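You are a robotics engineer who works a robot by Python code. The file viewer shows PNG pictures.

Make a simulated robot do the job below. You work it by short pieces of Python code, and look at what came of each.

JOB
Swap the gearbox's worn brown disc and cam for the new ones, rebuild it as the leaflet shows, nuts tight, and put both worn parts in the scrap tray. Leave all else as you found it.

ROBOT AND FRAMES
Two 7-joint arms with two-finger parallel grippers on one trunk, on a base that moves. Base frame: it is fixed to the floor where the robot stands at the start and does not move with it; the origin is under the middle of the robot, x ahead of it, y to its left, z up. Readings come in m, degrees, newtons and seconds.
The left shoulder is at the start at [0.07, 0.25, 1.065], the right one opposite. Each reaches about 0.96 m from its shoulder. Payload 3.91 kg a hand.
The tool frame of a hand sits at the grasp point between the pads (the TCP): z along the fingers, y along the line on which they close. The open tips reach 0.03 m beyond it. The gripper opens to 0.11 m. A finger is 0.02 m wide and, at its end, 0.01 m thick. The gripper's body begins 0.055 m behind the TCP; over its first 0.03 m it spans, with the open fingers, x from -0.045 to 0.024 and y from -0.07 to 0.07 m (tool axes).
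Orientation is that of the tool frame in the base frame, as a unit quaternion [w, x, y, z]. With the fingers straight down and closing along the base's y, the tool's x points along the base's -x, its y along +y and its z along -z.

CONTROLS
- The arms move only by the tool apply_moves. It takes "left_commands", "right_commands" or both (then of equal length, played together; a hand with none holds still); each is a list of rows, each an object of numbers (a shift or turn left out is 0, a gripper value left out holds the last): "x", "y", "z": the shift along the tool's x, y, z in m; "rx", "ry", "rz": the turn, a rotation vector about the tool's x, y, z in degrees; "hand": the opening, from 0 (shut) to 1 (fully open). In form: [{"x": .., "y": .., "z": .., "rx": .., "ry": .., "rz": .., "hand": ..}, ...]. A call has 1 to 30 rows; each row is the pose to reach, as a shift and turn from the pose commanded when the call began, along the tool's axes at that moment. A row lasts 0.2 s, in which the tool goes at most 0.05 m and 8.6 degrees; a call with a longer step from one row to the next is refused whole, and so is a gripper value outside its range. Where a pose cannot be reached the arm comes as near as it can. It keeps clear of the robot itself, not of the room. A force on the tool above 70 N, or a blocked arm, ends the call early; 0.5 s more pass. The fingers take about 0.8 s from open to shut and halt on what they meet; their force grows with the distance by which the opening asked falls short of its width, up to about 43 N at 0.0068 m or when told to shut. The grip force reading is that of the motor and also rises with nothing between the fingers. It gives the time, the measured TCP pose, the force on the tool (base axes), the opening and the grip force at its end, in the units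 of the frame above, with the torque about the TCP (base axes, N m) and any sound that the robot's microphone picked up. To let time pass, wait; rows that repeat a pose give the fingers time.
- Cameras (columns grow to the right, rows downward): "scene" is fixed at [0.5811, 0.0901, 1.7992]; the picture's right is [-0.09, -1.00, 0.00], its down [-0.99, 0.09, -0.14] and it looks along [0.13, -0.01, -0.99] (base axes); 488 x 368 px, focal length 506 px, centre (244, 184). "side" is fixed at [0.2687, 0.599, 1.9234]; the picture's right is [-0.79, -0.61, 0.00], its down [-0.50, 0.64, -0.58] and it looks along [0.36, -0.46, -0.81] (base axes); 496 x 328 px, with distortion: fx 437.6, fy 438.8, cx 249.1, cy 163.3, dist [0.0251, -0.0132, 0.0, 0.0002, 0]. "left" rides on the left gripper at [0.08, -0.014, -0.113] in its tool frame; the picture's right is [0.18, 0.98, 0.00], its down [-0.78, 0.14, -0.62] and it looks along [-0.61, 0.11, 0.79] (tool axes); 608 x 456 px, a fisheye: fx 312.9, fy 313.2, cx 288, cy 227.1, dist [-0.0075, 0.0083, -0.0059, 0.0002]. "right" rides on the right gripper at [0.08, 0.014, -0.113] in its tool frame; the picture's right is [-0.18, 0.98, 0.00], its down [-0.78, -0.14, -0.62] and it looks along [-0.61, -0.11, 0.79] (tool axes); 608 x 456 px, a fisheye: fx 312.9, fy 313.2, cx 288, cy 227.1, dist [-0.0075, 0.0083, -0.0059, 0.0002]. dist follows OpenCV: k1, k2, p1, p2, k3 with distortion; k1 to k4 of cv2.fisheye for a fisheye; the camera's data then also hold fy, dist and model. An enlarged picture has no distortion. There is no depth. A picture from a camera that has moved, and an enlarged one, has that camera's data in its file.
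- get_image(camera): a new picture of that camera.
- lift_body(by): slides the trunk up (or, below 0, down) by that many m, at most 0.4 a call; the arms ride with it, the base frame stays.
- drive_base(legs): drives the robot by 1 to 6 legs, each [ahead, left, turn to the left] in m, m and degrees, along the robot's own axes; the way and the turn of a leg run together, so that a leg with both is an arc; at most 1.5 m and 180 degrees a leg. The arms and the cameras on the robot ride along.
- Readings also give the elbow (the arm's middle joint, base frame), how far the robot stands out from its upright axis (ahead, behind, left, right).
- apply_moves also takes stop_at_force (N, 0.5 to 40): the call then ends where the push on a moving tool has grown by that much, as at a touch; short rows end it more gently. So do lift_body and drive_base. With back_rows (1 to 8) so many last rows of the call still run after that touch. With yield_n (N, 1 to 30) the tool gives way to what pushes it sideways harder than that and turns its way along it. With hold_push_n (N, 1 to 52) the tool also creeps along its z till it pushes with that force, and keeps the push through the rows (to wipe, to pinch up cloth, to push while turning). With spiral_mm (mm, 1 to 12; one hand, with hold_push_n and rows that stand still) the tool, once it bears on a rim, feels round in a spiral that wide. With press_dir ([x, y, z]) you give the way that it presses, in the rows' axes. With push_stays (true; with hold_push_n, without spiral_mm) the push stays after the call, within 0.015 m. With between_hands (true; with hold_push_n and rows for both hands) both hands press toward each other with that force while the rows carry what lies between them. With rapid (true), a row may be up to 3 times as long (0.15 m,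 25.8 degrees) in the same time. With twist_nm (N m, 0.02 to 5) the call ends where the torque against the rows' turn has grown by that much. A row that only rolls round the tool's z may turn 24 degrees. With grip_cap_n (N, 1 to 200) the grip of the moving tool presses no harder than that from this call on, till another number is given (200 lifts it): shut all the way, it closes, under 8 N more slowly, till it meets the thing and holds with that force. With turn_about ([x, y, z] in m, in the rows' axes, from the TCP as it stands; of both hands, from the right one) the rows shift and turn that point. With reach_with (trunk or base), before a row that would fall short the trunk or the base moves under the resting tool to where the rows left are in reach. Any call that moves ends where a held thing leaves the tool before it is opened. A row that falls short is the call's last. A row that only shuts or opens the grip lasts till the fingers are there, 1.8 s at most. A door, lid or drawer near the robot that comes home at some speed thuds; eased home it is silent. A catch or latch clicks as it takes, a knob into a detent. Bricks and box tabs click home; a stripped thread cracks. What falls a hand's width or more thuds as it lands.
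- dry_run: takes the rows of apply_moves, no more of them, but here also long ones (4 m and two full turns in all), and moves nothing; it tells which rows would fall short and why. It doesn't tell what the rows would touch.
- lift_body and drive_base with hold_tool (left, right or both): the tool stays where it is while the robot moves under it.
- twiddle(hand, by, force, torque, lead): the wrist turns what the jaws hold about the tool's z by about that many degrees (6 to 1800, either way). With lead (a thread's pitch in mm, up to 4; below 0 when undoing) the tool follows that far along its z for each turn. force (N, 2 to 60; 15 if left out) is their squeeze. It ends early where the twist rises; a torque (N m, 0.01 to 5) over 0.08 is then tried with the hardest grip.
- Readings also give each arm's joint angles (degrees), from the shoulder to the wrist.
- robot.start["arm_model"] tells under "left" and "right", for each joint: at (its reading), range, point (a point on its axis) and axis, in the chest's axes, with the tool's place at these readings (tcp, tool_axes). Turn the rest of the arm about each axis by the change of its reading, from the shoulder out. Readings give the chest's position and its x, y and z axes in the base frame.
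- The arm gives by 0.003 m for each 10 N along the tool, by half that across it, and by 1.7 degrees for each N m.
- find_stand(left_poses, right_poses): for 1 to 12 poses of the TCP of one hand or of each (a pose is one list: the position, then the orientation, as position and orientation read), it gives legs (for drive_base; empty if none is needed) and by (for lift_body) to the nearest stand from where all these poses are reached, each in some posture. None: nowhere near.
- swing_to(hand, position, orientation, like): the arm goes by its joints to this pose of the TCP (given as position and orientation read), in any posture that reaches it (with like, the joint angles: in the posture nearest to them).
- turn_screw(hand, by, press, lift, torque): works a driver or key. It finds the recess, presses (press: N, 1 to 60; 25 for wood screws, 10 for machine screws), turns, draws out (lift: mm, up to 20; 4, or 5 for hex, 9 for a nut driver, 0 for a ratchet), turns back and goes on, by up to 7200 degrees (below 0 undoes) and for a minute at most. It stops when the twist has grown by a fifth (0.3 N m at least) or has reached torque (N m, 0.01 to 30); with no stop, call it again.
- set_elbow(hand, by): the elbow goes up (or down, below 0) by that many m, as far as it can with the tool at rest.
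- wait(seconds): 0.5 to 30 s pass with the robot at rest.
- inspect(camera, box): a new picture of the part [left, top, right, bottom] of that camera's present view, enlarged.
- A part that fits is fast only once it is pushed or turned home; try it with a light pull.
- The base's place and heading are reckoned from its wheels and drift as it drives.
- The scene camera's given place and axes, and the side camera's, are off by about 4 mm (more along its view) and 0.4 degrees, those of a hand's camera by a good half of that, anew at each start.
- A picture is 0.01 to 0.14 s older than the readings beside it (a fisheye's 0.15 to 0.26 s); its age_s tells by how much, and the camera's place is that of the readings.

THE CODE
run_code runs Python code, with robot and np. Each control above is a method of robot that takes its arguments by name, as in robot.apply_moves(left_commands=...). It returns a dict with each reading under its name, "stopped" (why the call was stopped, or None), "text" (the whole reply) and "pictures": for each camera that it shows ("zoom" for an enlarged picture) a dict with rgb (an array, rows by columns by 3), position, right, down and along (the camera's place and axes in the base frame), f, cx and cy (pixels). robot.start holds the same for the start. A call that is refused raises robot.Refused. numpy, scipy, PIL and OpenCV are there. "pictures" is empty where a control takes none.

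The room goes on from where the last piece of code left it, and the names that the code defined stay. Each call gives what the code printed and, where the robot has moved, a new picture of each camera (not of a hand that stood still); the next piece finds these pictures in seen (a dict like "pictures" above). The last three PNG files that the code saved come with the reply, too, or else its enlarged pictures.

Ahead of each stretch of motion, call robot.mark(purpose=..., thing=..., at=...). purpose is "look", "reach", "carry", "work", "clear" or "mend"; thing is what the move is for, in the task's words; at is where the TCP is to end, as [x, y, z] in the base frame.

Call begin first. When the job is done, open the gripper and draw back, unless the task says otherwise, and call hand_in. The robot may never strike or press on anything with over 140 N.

Request:
begin()

```text
The code runs in /workdir/runs/start0.
t: 0.0
left_position: [0.5423, 0.1377, 0.9927]
left_orientation: [-0.001, 0.0, 1.0, 0.001]
left_force: [0.3, -0.3, -0.1]
left_ft_torque: [0.01, -0.04, -0.01]
left_opening: 0.1097
left_grip_force: 0.2
left_joint angles: [82.2, 32.6, -61.3, 106.0, 90.0, -115.3, 71.7]
left_elbow: [0.415, 0.4504, 1.0259]
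right_position: [0.437, -0.3792, 1.0316]
right_orientation: [-0.001, -0.001, 1.0, 0.0]
right_force: [0.3, 1.0, 0.8]
right_ft_torque: [0.0, 0.02, -0.02]
right_opening: 0.1099
right_grip_force: 0.2
right_joint angles: [83.6, 72.1, -55.4, 120.9, -76.4, 115.2, -128.7]
right_elbow: [0.2121, -0.6251, 1.06]
trunk travel left (down, up): [-0.5, 0.44]
robot x, y, heading: [0.0, 0.0008, -0.1]
stands out: [0.593, 0.29, 0.531, 0.707]
chest position: [0.0039, -0.0003, 1.0645]
chest axes: [[1.0, 0.0, -0.0035], [0.0, 1.0, 0.0009], [0.0035, -0.0009, 1.0]]
at 0 s; pictures: scene, right, left, side
```

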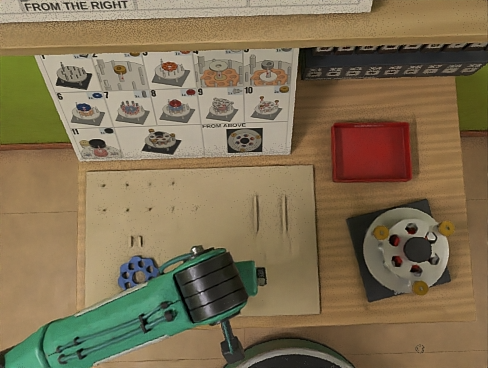

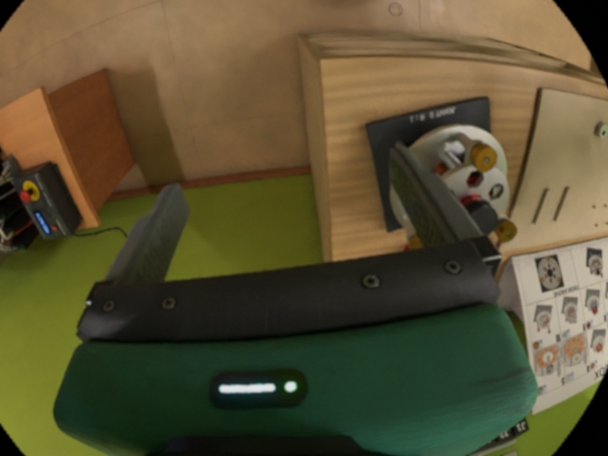

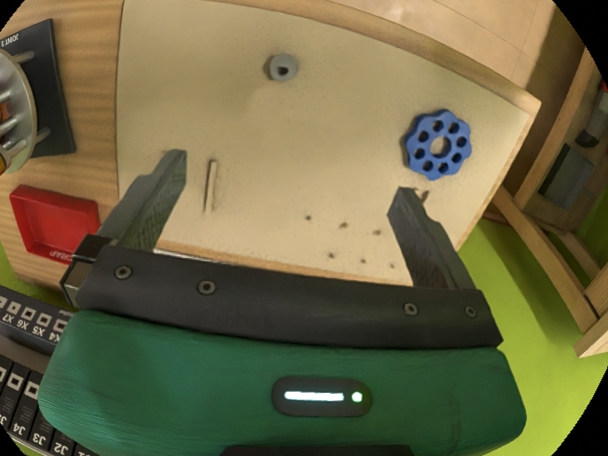

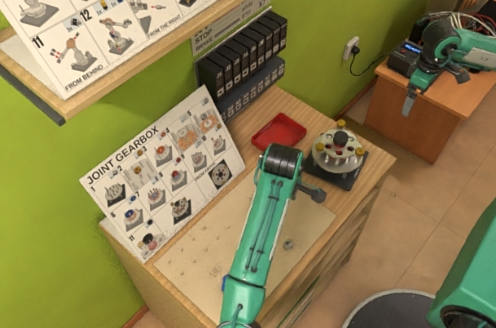

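```python
from PIL import Image
import cv2, os
print(os.getcwd())
def save(p,name):
    Image.fromarray(np.asarray(p['rgb']).astype(np.uint8)).save(name)
r=robot.inspect(camera='scene',box=[40,45,170,165]); p=r['pictures']['zoom']; print(p['rgb'].shape, {k:v for k,v in p.items() if k!='rgb'}); save(p,'a.png')
r=robot.inspect(camera='scene',box=[165,45,300,165]); save(r['pictures']['zoom'],'b.png')
r=robot.inspect(camera='scene',box=[340,190,470,310]); save(r['pictures']['zoom'],'c.png')
print(robot.start.keys())
print(robot.start['arm_model'])
```

```text
/workdir/runs/start0
(368, 488, 3) {'position': array([0.5811, 0.0901, 1.7992]), 'right': array([-0.0907, -0.9959,  0.    ]), 'down': array([-0.9867,  0.0899, -0.1351]), 'along': array([ 0.1345, -0.0123, -0.9908]), 'f': 1550.3, 'cx': 670.3, 'cy': 426.3, 'age_s': 0.029}
dict_keys(['stopped', 'text', 't', 'left_position', 'left_orientation', 'left_force', 'left_ft_torque', 'left_opening', 'left_grip_force', 'left_joint angles', 'left_elbow', 'right_position', 'right_orientation', 'right_force', 'right_ft_torque', 'right_opening', 'right_grip_force', 'right_joint angles', 'right_elbow', 'trunk travel left (down, up)', 'robot x, y, heading', 'stands out', 'chest position', 'chest axes', 'pictures', 'arm_model'])
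{'left': {'at': [82.17, 32.59, -61.29, 106.0, 90.04, -115.25, 71.71], 'range': [[-66.0, 170.0], [-23.0, 147.0], [-147.0, 147.0], [2.0, 144.0], [-164.0, 164.0], [-115.0, 115.0], [-172.0, 172.0]], 'point': [[0.0662, 0.1754, 0.0004], [0.0662, 0.251, 0.0003], [0.1665, 0.3156, -0.0131], [0.4109, 0.4516, -0.0363], [0.4632, 0.3562, 0.0146], [0.534, 0.1403, 0.1225], [0.5343, 0.1402, 0.0675]], 'axis': [[0.0, -1.0, 0.0009], [0.1327, 0.0009, 0.9912], [-0.8351, -0.5385, 0.1123], [0.14, -0.4055, -0.9033], [-0.2813, 0.8584, -0.429], [-0.9495, -0.3138, -0.0055], [-0.006, 0.0008, 1.0]], 'slides': [False, False, False, False, False, False, False], 'tcp': [0.5351, 0.1401, -0.0675], 'tool_axes': [[-1.0, -0.0001, -0.006], [-0.0001, 1.0, -0.0008], [0.006, -0.0008, -1.0]]}, 'right': {'at': [83.6, 72.06, -55.44, 120.88, -76.39, 115.15, -128.74], 'range': [[-66.0, 170.0], [-23.0, 147.0], [-147.0, 147.0], [2.0, 144.0], [-164.0, 164.0], [-115.0, 115.0], [-172.0, 172.0]], 'point': [[0.0662, -0.1734, 0.0007], [0.0662, -0.249, 0.0008], [0.103, -0.3632, -0.0031], [0.2056, -0.6245, -0.0026], [0.2862, -0.5546, 0.0524], [0.4281, -0.3768, 0.16], [0.4284, -0.3769, 0.105]], 'axis': [[0.0, -1.0, 0.0009], [-0.1081, -0.0009, -0.9941], [0.3063, -0.9514, -0.0324], [-0.4475, -0.174, 0.8772], [0.5639, 0.7065, 0.4278], [-0.78, 0.6258, -0.0054], [0.0061, -0.001, -1.0]], 'slides': [False, False, False, False, False, False, False], 'tcp': [0.4292, -0.377, -0.03], 'tool_axes': [[-1.0, 0.0001, -0.0061], [0.0001, 1.0, -0.001], [0.0061, -0.001, -1.0]]}}
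at 0 s; pictures: a.png, b.png, c.png
```

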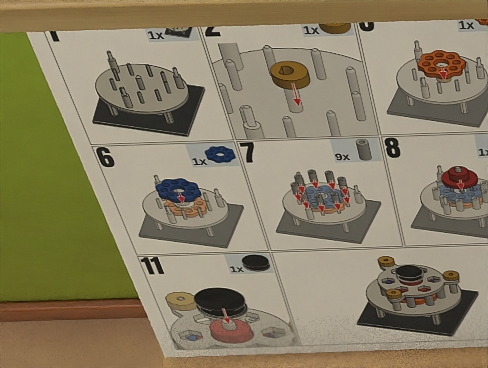

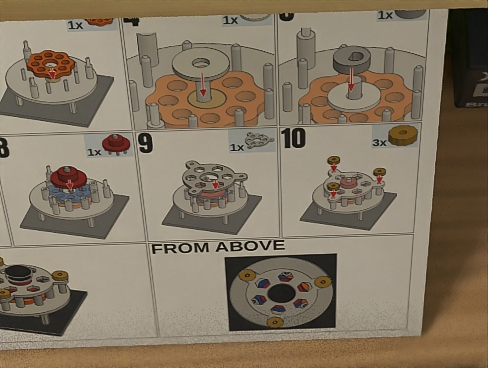

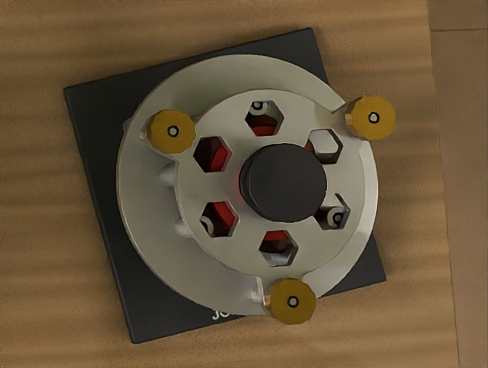

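```python
def zoom(cam,box,name=None):
    r=robot.inspect(camera=cam,box=list(map(int,box))); p=r['pictures']['zoom']
    if name:
        im=Image.fromarray(np.asarray(p['rgb']).astype(np.uint8)); im=im.resize((im.width*2,im.height*2),Image.LANCZOS); im.save(name)
    return p
zoom('scene',[45,48,145,108],'a.png')
zoom('scene',[135,48,215,108],'b.png')
zoom('scene',[215,48,295,108],'c.png')
```

```text
at 0 s; pictures: a.png, b.png, c.png
```

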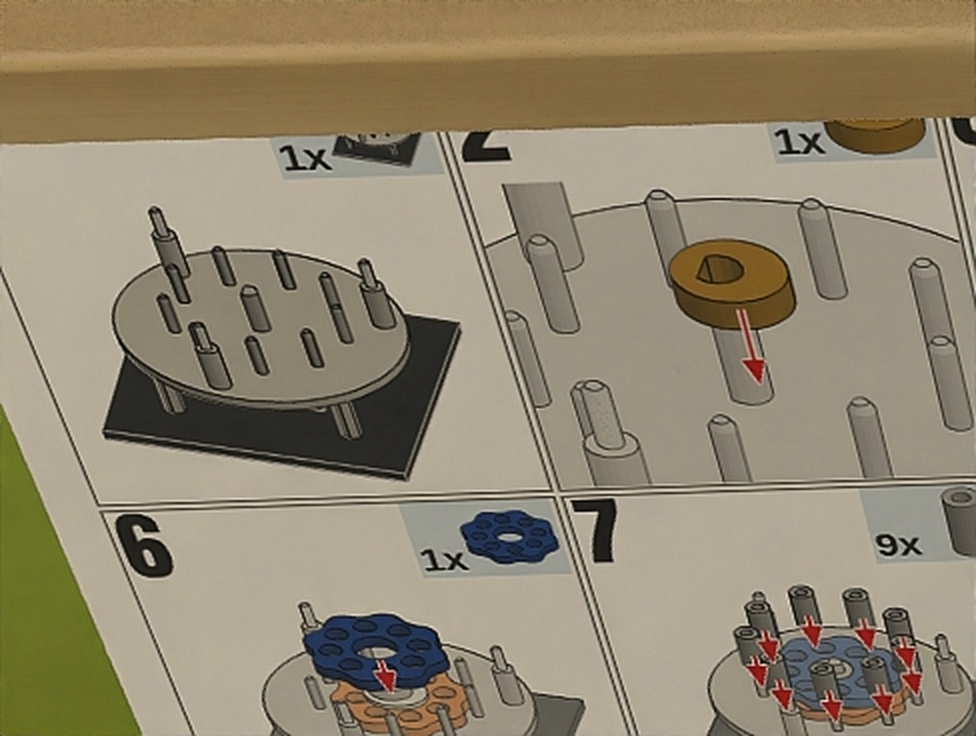

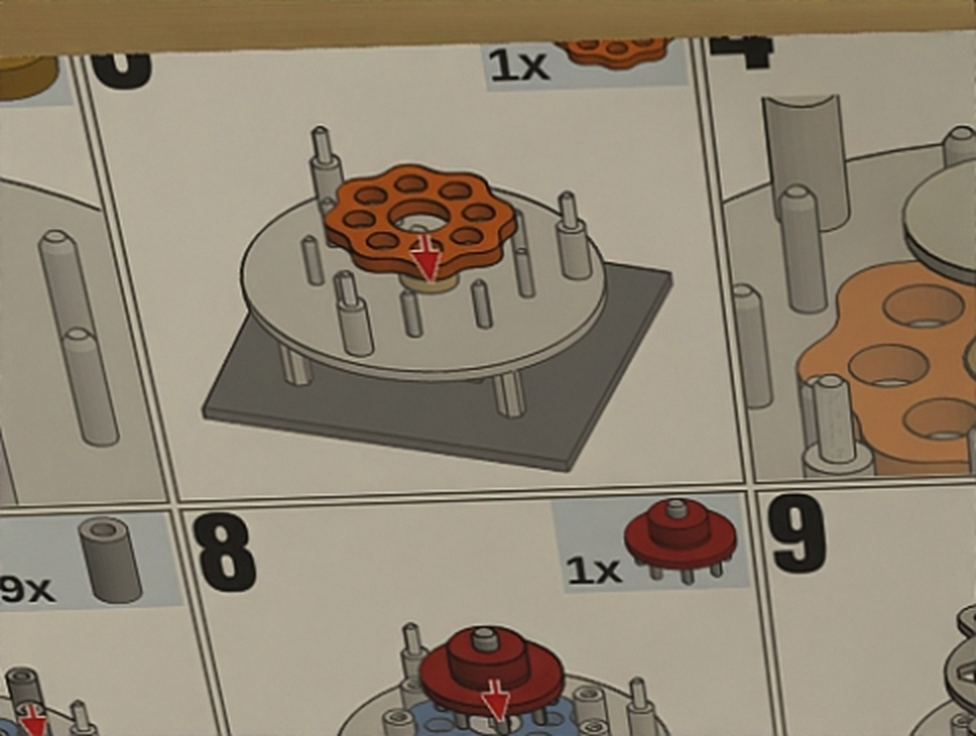

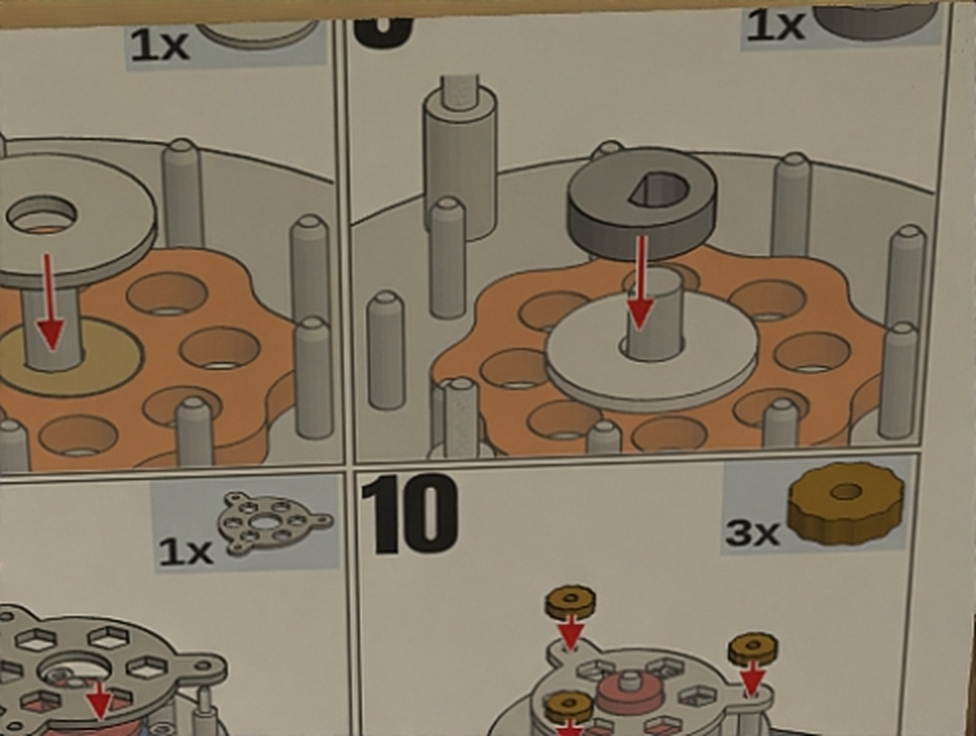

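```python
zoom('scene',[55,85,145,160],'a.png')
zoom('scene',[135,85,215,160],'b.png')
zoom('scene',[205,85,295,160],'c.png')
```

```text
at 0 s; pictures: a.png, b.png, c.png
```

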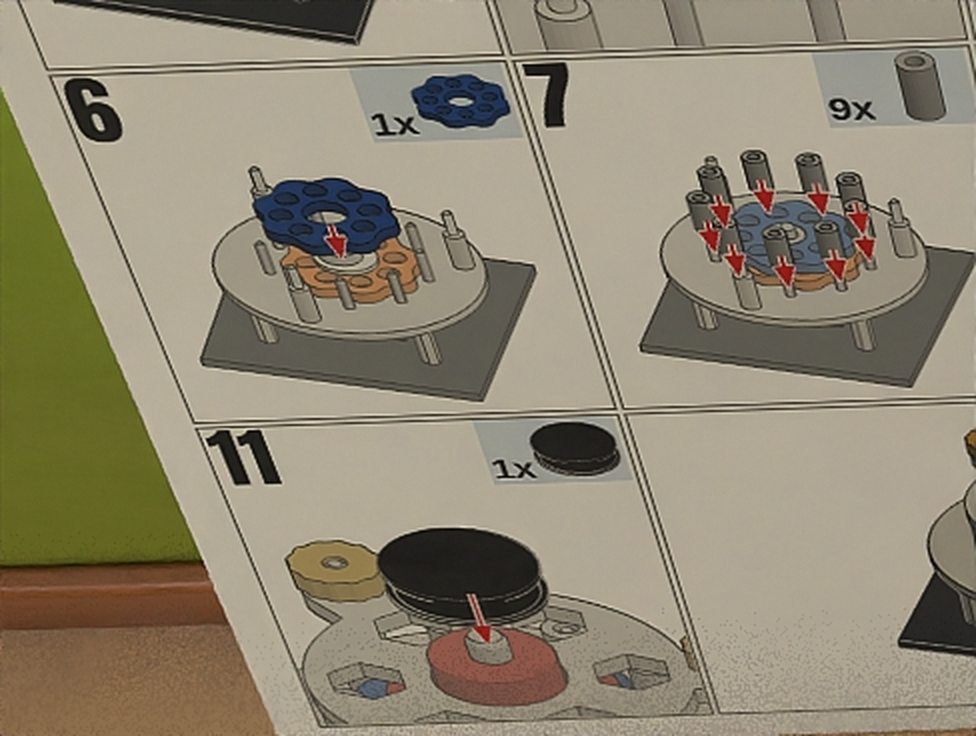

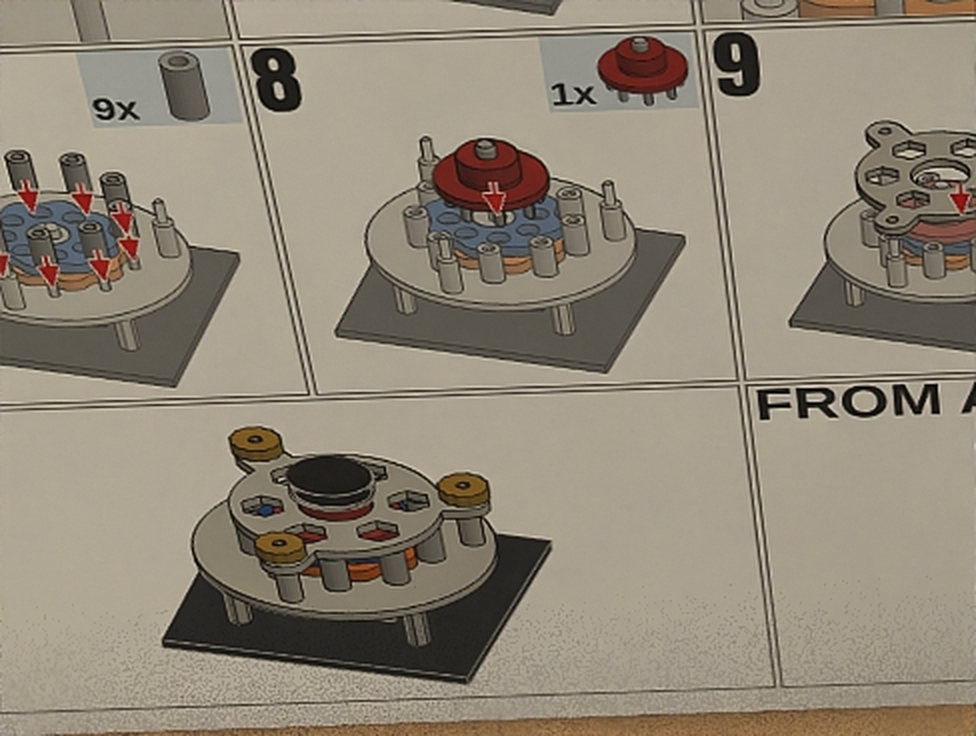

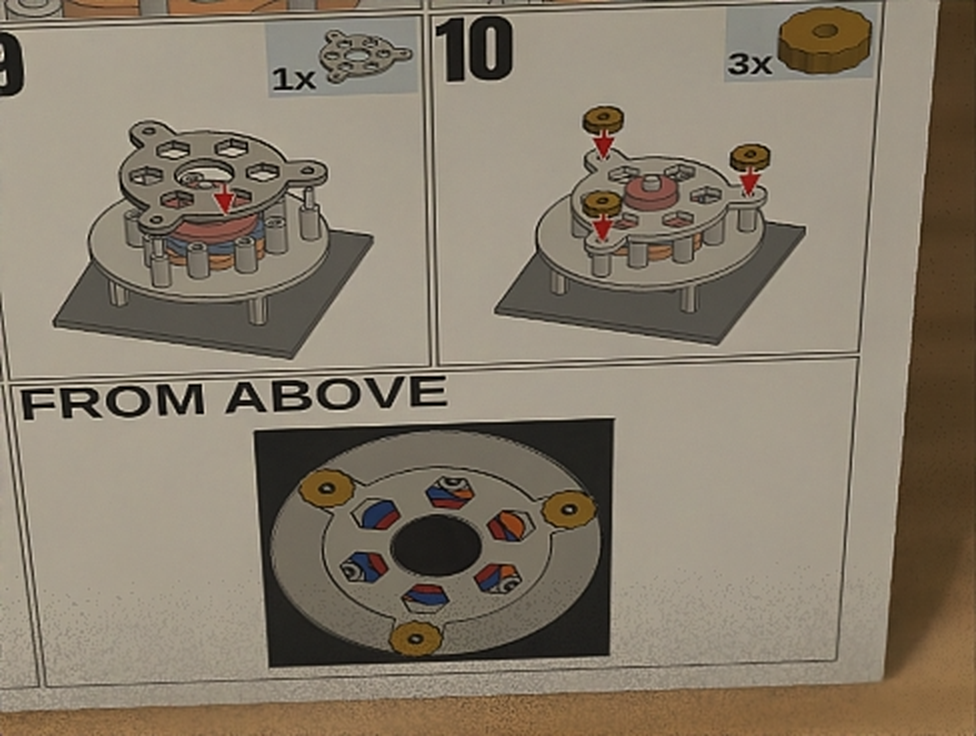

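```python
zoom('side',[75,85,255,265],'a.png')
zoom('side',[300,115,380,195],'b.png')
zoom('side',[140,190,340,320],'c.png')
```

```text
at 0 s; pictures: a.png, b.png, c.png
```

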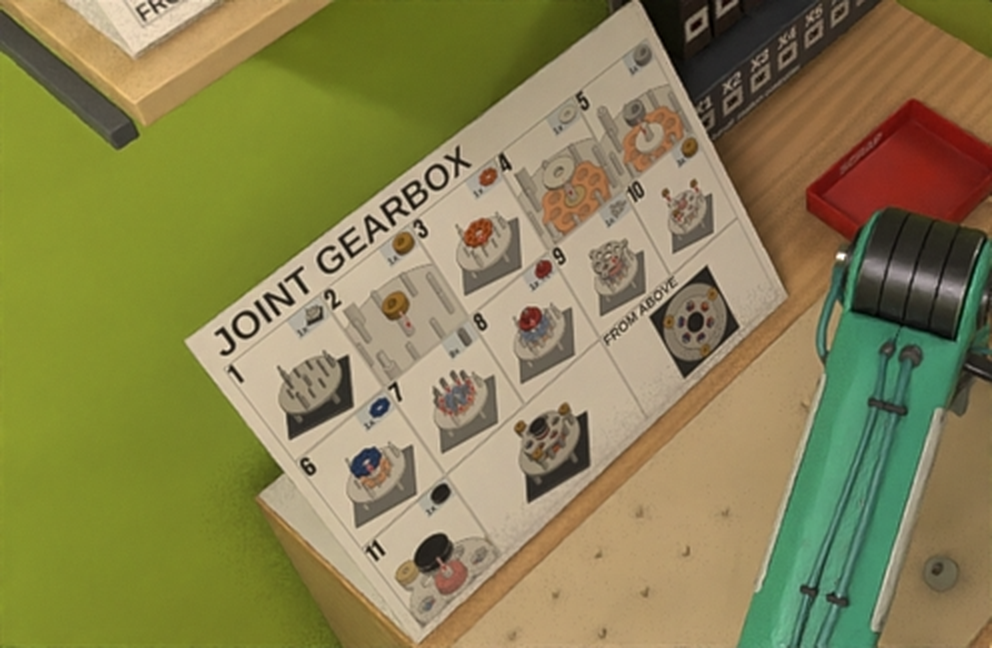

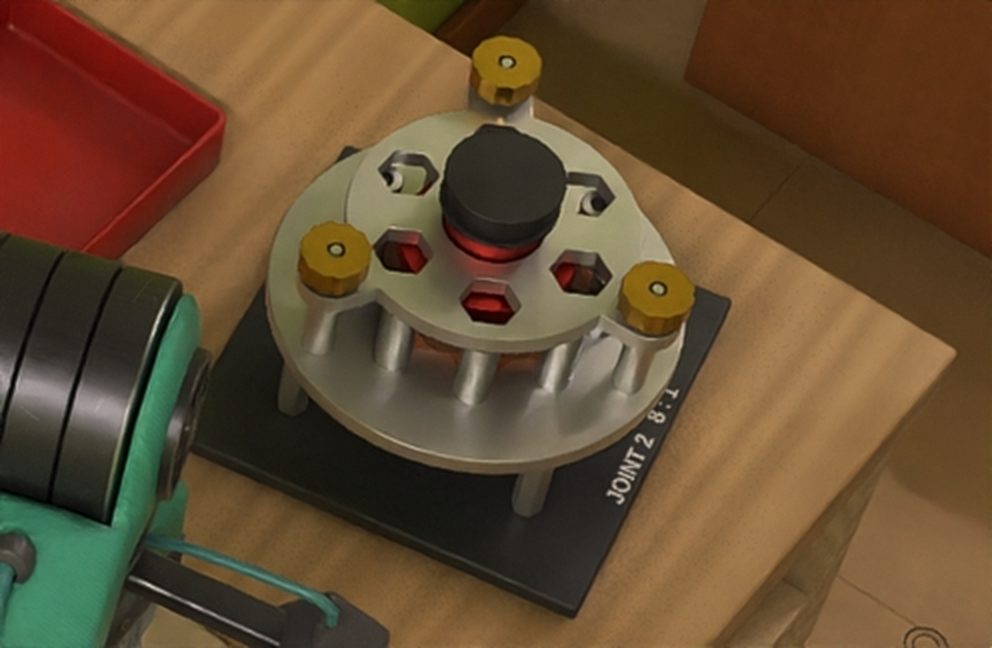

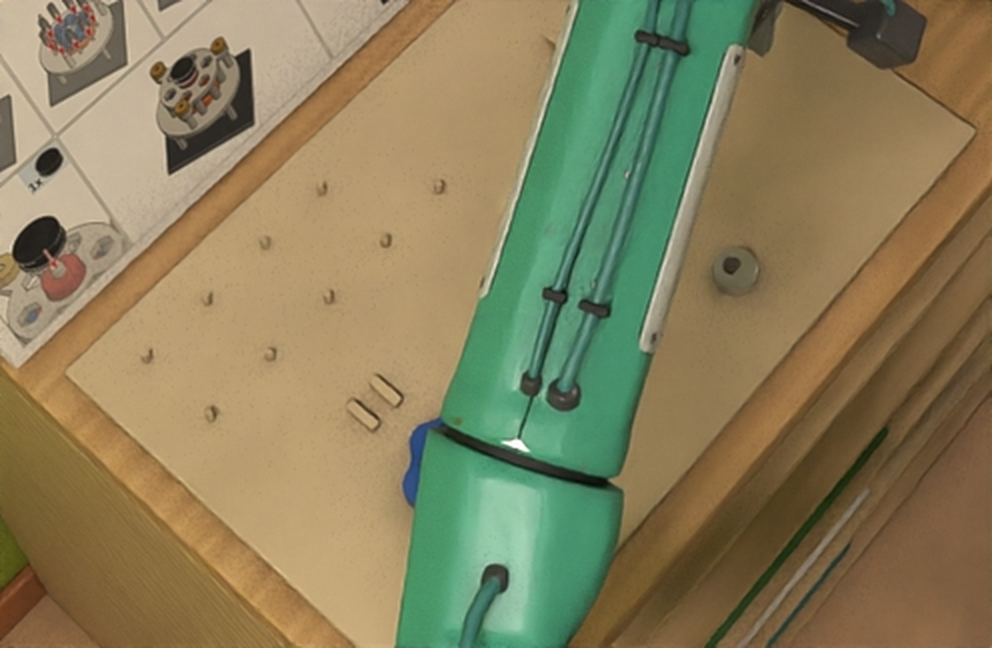

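```python
zr=zoom('right',[380,90,540,260],'a.png')
zl1=zoom('left',[390,95,490,195],'b.png')
zl2=zoom('left',[250,40,320,100],'c.png')
for k,p in robot.start['pictures'].items(): print(k,{a:b for a,b in p.items() if a!='rgb'})
for p in (zr,zl1,zl2): print(p['rgb'].shape,{a:b for a,b in p.items() if a!='rgb'})
```

```text
scene {'position': array([0.5811, 0.0901, 1.7992]), 'right': array([-0.0907, -0.9959,  0.    ]), 'down': array([-0.9867,  0.0899, -0.1351]), 'along': array([ 0.1345, -0.0123, -0.9908]), 'f': 505.5, 'cx': 244.0, 'cy': 184.0, 'age_s': 0.029}
right {'position': array([ 0.3568, -0.364 ,  1.1449]), 'right': array([1.778e-01, 9.841e-01, 6.000e-04]), 'down': array([ 0.7757, -0.1405,  0.6152]), 'along': array([ 0.6054, -0.1089, -0.7884]), 'f': 312.9, 'cx': 288.0, 'cy': 227.1, 'fy': 313.2, 'dist': array([-0.0075,  0.0083, -0.0059,  0.0002]), 'model': 'fisheye', 'age_s': 0.227}
left {'position': array([0.4635, 0.1231, 1.1065]), 'right': array([-0.1776,  0.9841,  0.0029]), 'down': array([0.7773, 0.1385, 0.6136]), 'along': array([ 0.6035,  0.1112, -0.7895]), 'f': 312.9, 'cx': 288.0, 'cy': 227.1, 'fy': 313.2, 'dist': array([-0.0075,  0.0083, -0.0059,  0.0002]), 'model': 'fisheye', 'age_s': 0.19}
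side {'position': array([0.2687, 0.599 , 1.9234]), 'right': array([-0.7895, -0.6138,  0.    ]), 'down': array([-0.4981,  0.6406, -0.5844]), 'along': array([ 0.3587, -0.4614, -0.8114]), 'f': 437.6, 'cx': 249.1, 'cy': 163.3, 'fy': 438.8, 'dist': array([ 0.0251, -0.0132,  0.    ,  0.0002,  0.    ]), 'model': 'radial', 'age_s': 0.044}
(608, 608, 3) {'position': array([ 0.3568, -0.364 ,  1.1449]), 'right': array([1.778e-01, 9.841e-01, 6.000e-04]), 'down': array([ 0.7757, -0.1405,  0.6152]), 'along': array([ 0.6054, -0.1089, -0.7884]), 'f': 715.5, 'cx': -217.9, 'cy': 479.1, 'age_s': 0.227}
(608, 608, 3) {'position': array([0.4635, 0.1231, 1.1065]), 'right': array([-0.1776,  0.9841,  0.0029]), 'down': array([0.7773, 0.1385, 0.6136]), 'along': array([ 0.6035,  0.1112, -0.7895]), 'f': 1273.1, 'cx': -432.4, 'cy': 711.6, 'age_s': 0.19}
(608, 608, 3) {'position': array([0.4635, 0.1231, 1.1065]), 'right': array([-0.1776,  0.9841,  0.0029]), 'down': array([0.7773, 0.1385, 0.6136]), 'along': array([ 0.6035,  0.1112, -0.7895]), 'f': 2268.1, 'cx': 329.1, 'cy': 1569.5, 'age_s': 0.19}
at 0 s; pictures: a.png, b.png, c.png
```

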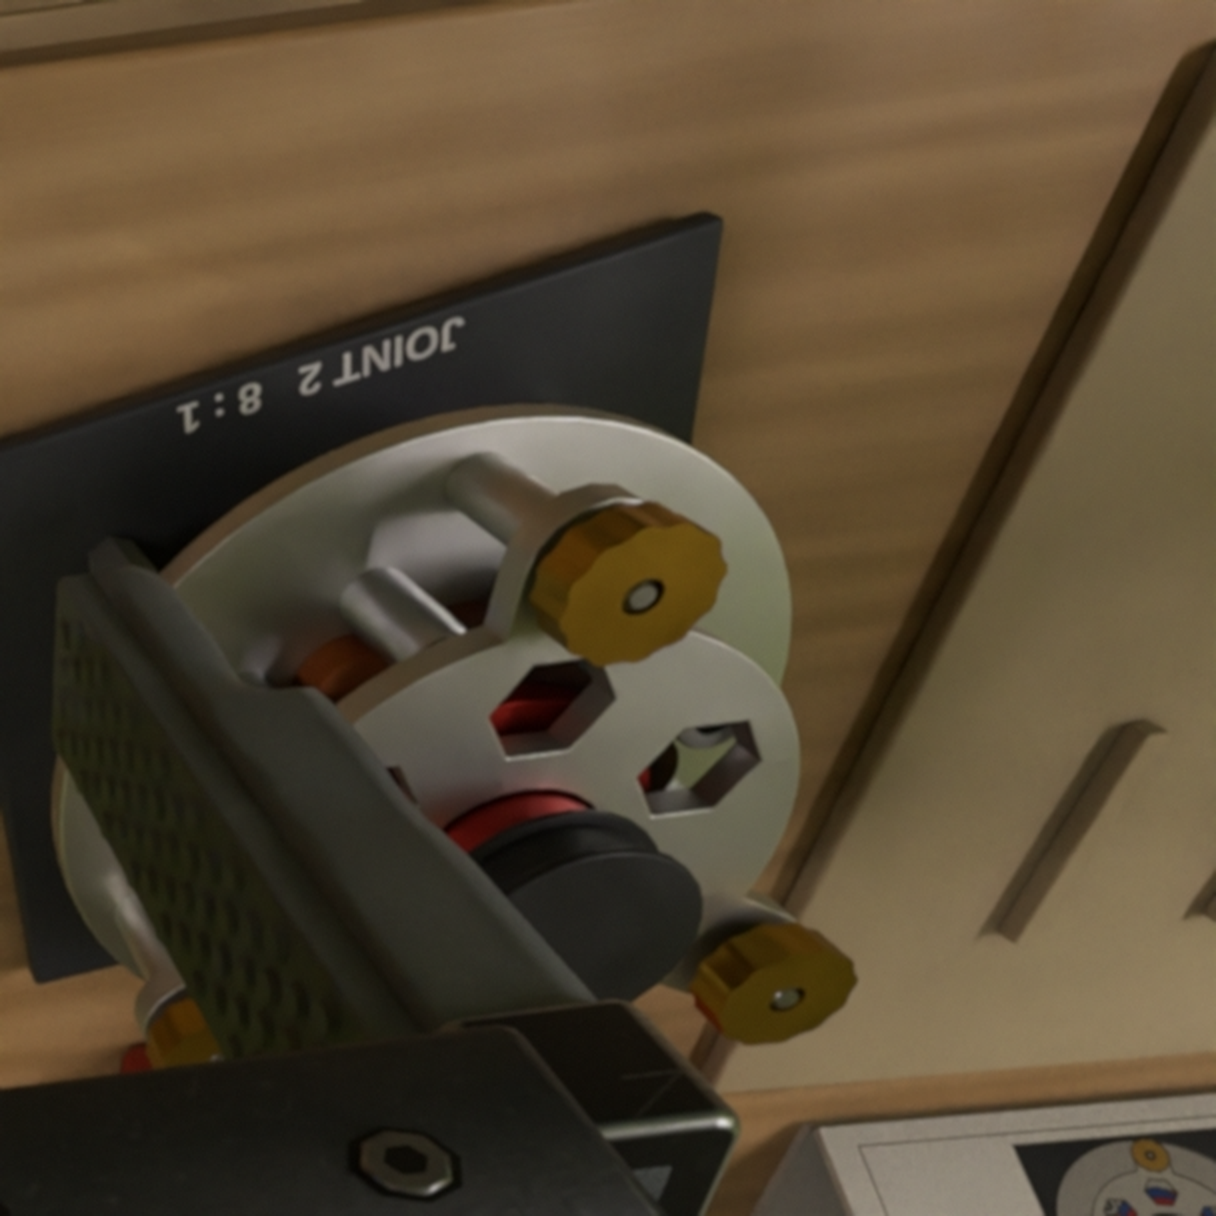

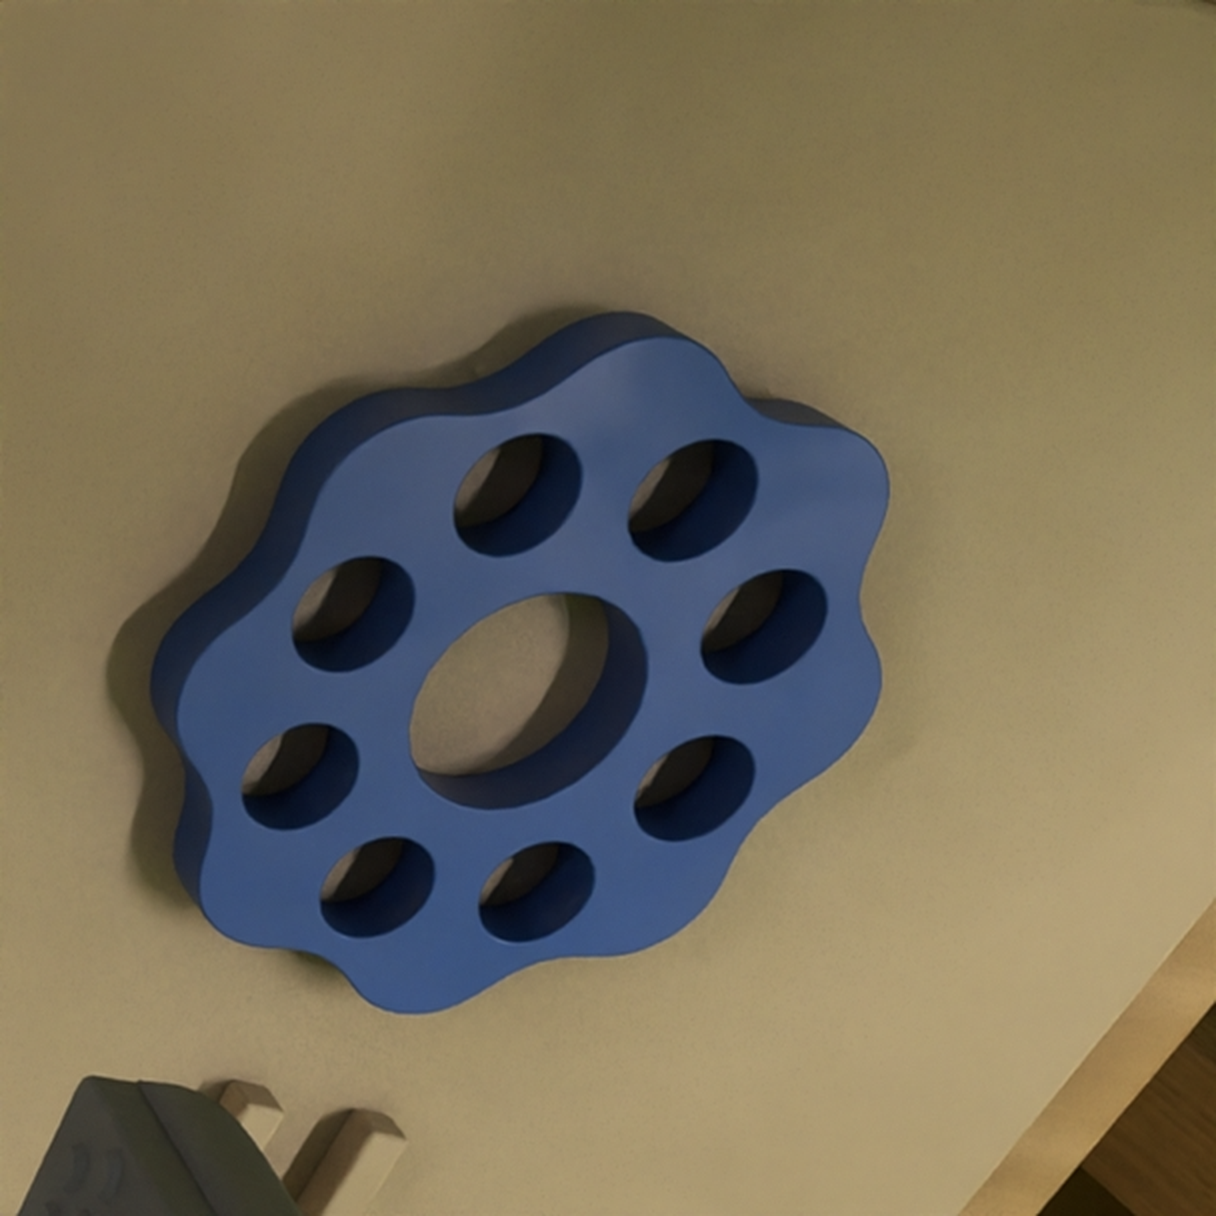

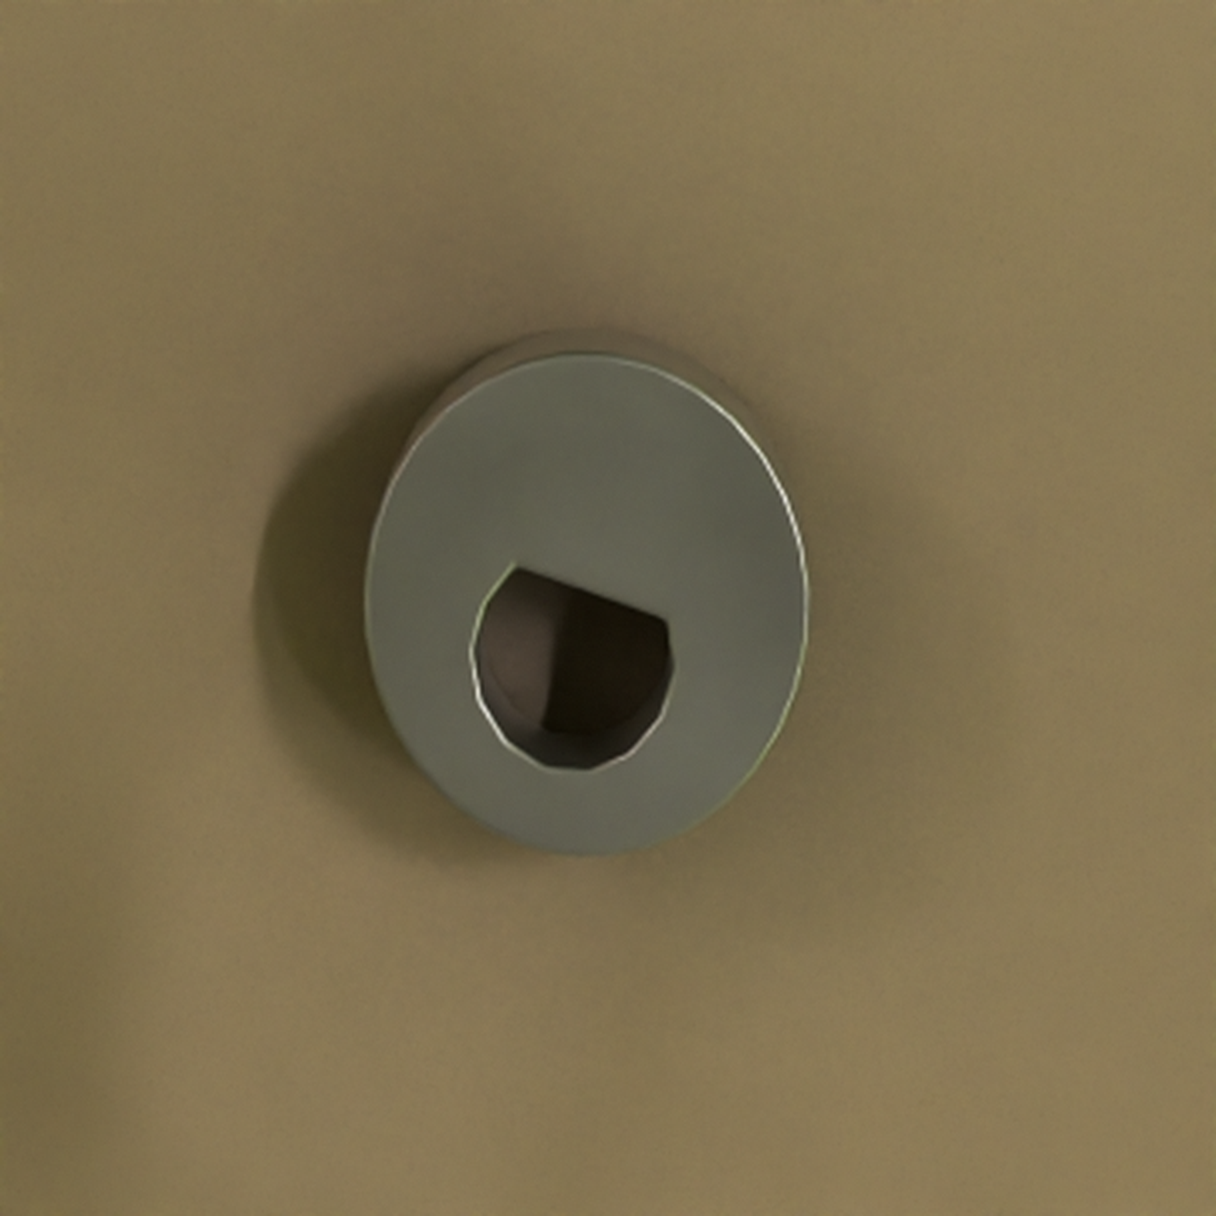

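```python
from scipy.spatial.transform import Rotation as Rot
from scipy.optimize import least_squares
np.set_printoptions(precision=4,suppress=True,linewidth=160)
def Rc(p): return np.array([p['right'],p['down'],p['along']],float)
def proj(p,X):
    X=np.atleast_2d(np.asarray(X,float)); c=(X-np.asarray(p['position']))@Rc(p).T
    fx=p['f']; fy=p.get('fy',fx); m=p.get('model')
    if m=='fisheye':
        r=np.hypot(c[:,0],c[:,1]); th=np.arctan2(r,c[:,2]); k=p['dist']
        td=th*(1+k[0]*th**2+k[1]*th**4+k[2]*th**6+k[3]*th**8); s=td/np.maximum(r,1e-12)
        x=c[:,0]*s;y=c[:,1]*s
    else:
        x=c[:,0]/c[:,2];y=c[:,1]/c[:,2]
        if m=='radial':
            k1,k2,p1,p2,k3=p['dist']; r2=x*x+y*y; g=1+k1*r2+k2*r2**2+k3*r2**3
            x,y=x*g+2*p1*x*y+p2*(r2+2*x*x), y*g+p1*(r2+2*y*y)+2*p2*x*y
    return np.stack([fx*x+p['cx'],fy*y+p['cy']],1)
def ray(p,uv):
    uv=np.atleast_2d(np.asarray(uv,float)); fx=p['f']; fy=p.get('fy',fx); m=p.get('model')
    x=(uv[:,0]-p['cx'])/fx;y=(uv[:,1]-p['cy'])/fy
    if m=='fisheye':
        td=np.hypot(x,y); th=td.copy();k=p['dist']
        for i in range(20): th=td/(1+k[0]*th**2+k[1]*th**4+k[2]*th**6+k[3]*th**8)
        s=np.sin(th)/np.maximum(td,1e-12); d=np.stack([x*s,y*s,np.cos(th)],1)
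    else:
        if m=='radial':
            k1,k2,p1,p2,k3=p['dist'];x0,y0=x.copy(),y.copy()
            for i in range(20):
                r2=x*x+y*y; g=1+k1*r2+k2*r2**2+k3*r2**3
                x,y=(x0-2*p1*x*y-p2*(r2+2*x*x))/g,(y0-p1*(r2+2*y*y)-2*p2*x*y)/g
        d=np.stack([x,y,np.ones_like(x)],1)
    d=d@Rc(p); return d/np.linalg.norm(d,axis=1,keepdims=True)
def onz(p,uv,z):
    d=ray(p,uv);o=np.asarray(p['position']); t=(z-o[2])/d[:,2]; return np.squeeze(o+d*t[:,None])
def tri(obs):
    A=np.zeros((3,3));b=np.zeros(3)
    for p,uv in obs:
        d=ray(p,uv)[0];M=np.eye(3)-np.outer(d,d);A+=M;b+=M@np.asarray(p['position'])
    X=np.linalg.solve(A,b)
    res=[np.linalg.norm(np.cross(X-p['position'],ray(p,uv)[0])) for p,uv in obs]
    return X,np.array(res)
def h(u,v): return ((u+.5)/2-.5,(v+.5)/2-.5)   # 2x saved image -> pixel
zs=zoom('scene',[340,190,470,310],'a.png')
zd=zoom('side',[300,115,380,195])
zs2=zoom('scene',[75,160,215,300],'b.png')
zs3=zoom('scene',[230,110,430,260],'c.png')
zd2=zoom('side',[140,190,340,320])
print('nutA(near)',tri([(zs,(293,301)),(zd,h(657,288)),(zr,h(643,596))]))
print('nutB(left)',tri([(zs,(173.5,131)),(zd,h(335,249)),(zr,h(787,998))]))
print('nutC(right)',tri([(zs,(374,118)),(zd,h(506,62))]))
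print('cam',tri([(zl2,h(586,603)),(zd2,h(735,269))]))
print('plate corner',tri([(zs,(133,342)),(zd,h(576,610)),(zr,h(721,220))]))
```

```text
nutA(near) (array([ 0.4903, -0.2048,  0.9175]), array([0.0041, 0.0013, 0.0032]))
nutB(left) (array([ 0.5904, -0.1502,  0.9166]), array([0.0041, 0.0012, 0.0034]))
nutC(right) (array([ 0.59  , -0.2703,  0.9091]), array([0.0013, 0.0013]))
cam (array([0.5032, 0.1272, 0.8373]), array([0.0011, 0.0011]))
plate corner (array([ 0.4635, -0.1381,  0.8134]), array([0.0046, 0.0024, 0.0026]))
at 0 s; pictures: a.png, b.png, c.png
```

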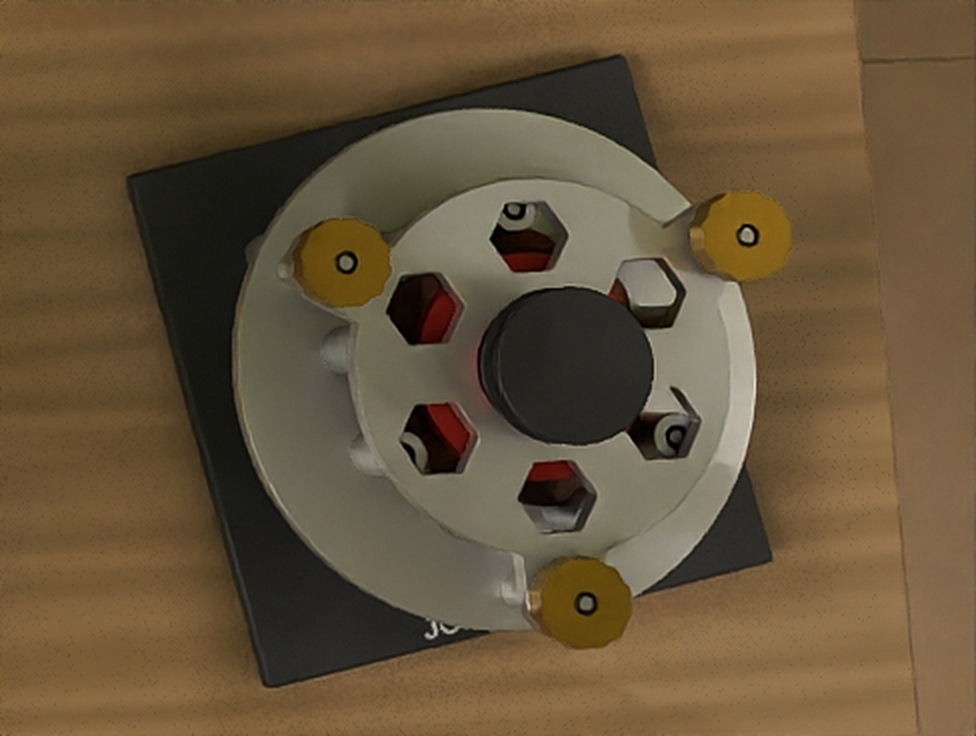

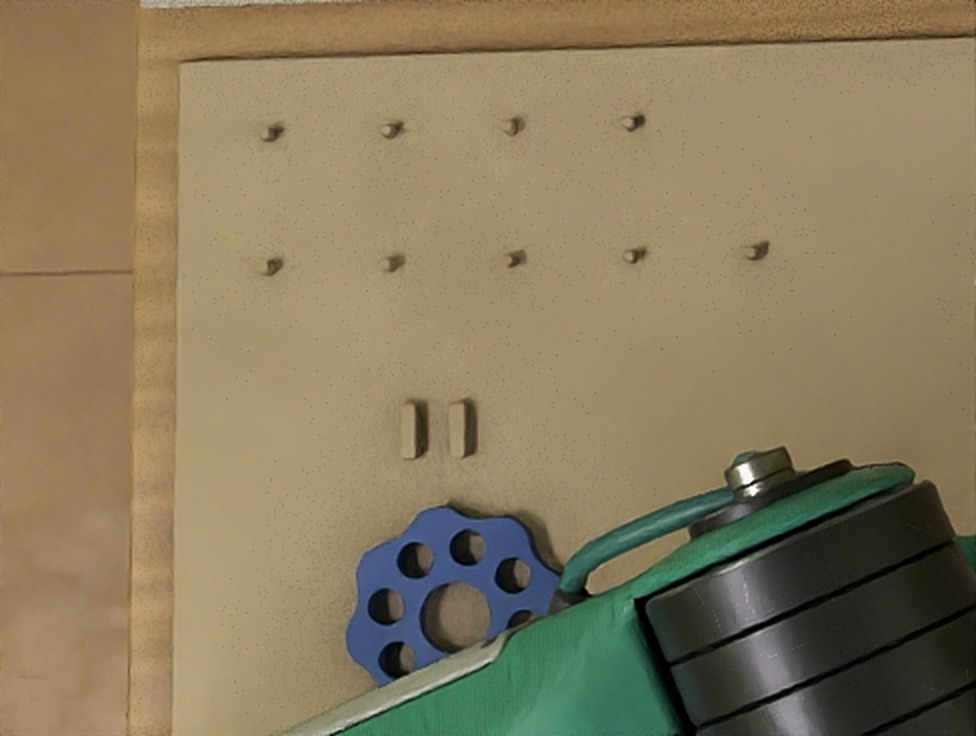

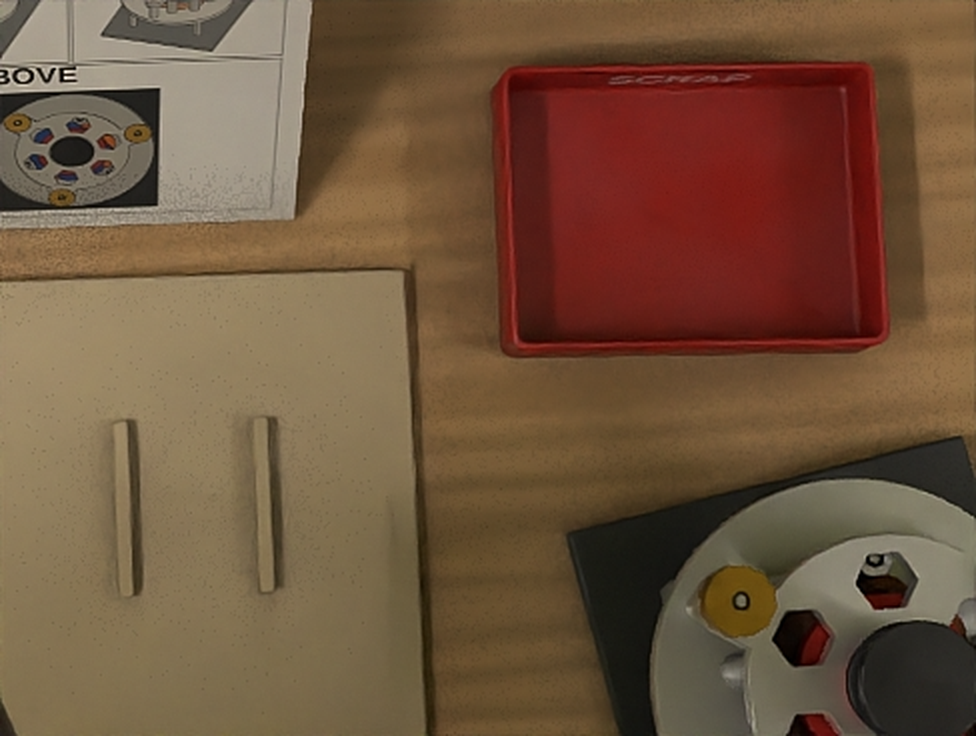

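```python
S0=robot.start['pictures']
pegs_s=[(268,134),(388,130),(509,126),(629,122),(268,267),(390,263),(511,259),(631,256),(752,252)]
pegs_d=[(147,354),(208,297),(265,241),(321,186),(211,411),(270,352),(329,295),(386,238),(439,184)]
for a,b in zip(pegs_s,pegs_d): print('peg',tri([(zs2,h(*a)),(zd2,h(*b))]))
print('mat corner',tri([(zs2,h(181,62)),(zd2,h(66,375))]))
print('blue centre',tri([(zs2,h(455,617)),(zl1,h(530,700))]))
for n,uv in dict(r1a=(121,422),r1b=(126,596),r2a=(261,418),r2b=(267,591),matc=(405,270)).items(): print(n,onz(zs3,h(*uv),0.825))
for uv in [(505,68),(872,63),(888,342),(515,346)]: print('tray',onz(zs3,h(*uv),0.84))
print('knob',tri([(zs,h(575,365)),(zd,h(503,172)),]))
k=[onz(zs,h(*uv),0.93) for uv in [(496,365),(654,365),(575,287),(575,444)]]; print(k, np.linalg.norm(k[0]-k[1]))
k=[onz(zs,h(*uv),0.915) for uv in [(540,603),(633,603),(586,557),(586,649)]]; print(k, np.linalg.norm(k[0]-k[1]))
k=[onz(zs,h(*uv),0.905) for uv in [(355,365),(730,365),(542,179)]]; print(k, np.linalg.norm(k[0]-k[1]))
def ortho(p,c,z,half,n=900,name=None,grid=0.01):
    s=2*half/n; i=(np.arange(n)-(n-1)/2)*s
    U,V=np.meshgrid(i,i); X=np.stack([c[0]-V.ravel(),c[1]-U.ravel(),np.full(n*n,z)],1)
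    uv=proj(p,X).astype(np.float32).reshape(n,n,2)
    im=cv2.remap(np.asarray(p['rgb']).astype(np.uint8),uv[...,0],uv[...,1],cv2.INTER_CUBIC)
    if name: Image.fromarray(im).save(name)
    return im
def o2w(c,half,u,v,n=900): s=2*half/n; return np.array([c[0]-(v-(n-1)/2)*s,c[1]-(u-(n-1)/2)*s])
ortho(zl1,(0.54,0.31),0.835,0.06,name='a.png')
ortho(zl2,(0.503,0.127),0.835,0.02,name='b.png')
zoom('left',[20,130,260,330],'c.png');
print(robot.dry_run.__doc__, robot.apply_moves.__doc__)
```

```text
peg (array([0.7354, 0.354 , 0.8085]), array([0.003, 0.003]))
peg (array([0.7326, 0.3089, 0.808 ]), array([0.0033, 0.0033]))
peg (array([0.7305, 0.2638, 0.8073]), array([0.0029, 0.0029]))
peg (array([0.7279, 0.2187, 0.8082]), array([0.0028, 0.0028]))
peg (array([0.6854, 0.3566, 0.8089]), array([0.003, 0.003]))
peg (array([0.6832, 0.3116, 0.8075]), array([0.0026, 0.0026]))
peg (array([0.6804, 0.2664, 0.8069]), array([0.0029, 0.0029]))
peg (array([0.6771, 0.2213, 0.8092]), array([0.003, 0.003]))
peg (array([0.6749, 0.1764, 0.8087]), array([0.0026, 0.0026]))
mat corner (array([0.767, 0.388, 0.798]), array([0.0038, 0.0038]))
blue centre (array([0.5497, 0.2957, 0.8288]), array([0.0052, 0.0052]))
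r1a [0.6882 0.0595 0.825 ]
r1b [0.6194 0.064  0.825 ]
r2a [0.6847 0.004  0.825 ]
r2b [0.6164 0.0085 0.825 ]
matc [ 0.7389 -0.0595  0.825 ]
tray [ 0.8141 -0.1059  0.84  ]
tray [ 0.8028 -0.252   0.84  ]
tray [ 0.6907 -0.2431  0.84  ]
tray [ 0.7024 -0.097   0.84  ]
knob (array([ 0.5586, -0.2103,  0.9253]), array([0.0014, 0.0014]))
[array([ 0.5619, -0.186 ,  0.93  ]), array([ 0.5579, -0.2297,  0.93  ]), array([ 0.5813, -0.2108,  0.93  ]), array([ 0.5384, -0.2048,  0.93  ])] 0.04392956776498745
[array([ 0.4949, -0.1941,  0.915 ]), array([ 0.4925, -0.2201,  0.915 ]), array([ 0.5063, -0.2087,  0.915 ]), array([ 0.4812, -0.2052,  0.915 ])] 0.02603572601459265
[array([ 0.565 , -0.1537,  0.905 ]), array([ 0.5552, -0.2605,  0.905 ]), array([ 0.6129, -0.2142,  0.905 ])] 0.10726204156007277
None None
at 0 s; pictures: a.png, b.png, c.png
```

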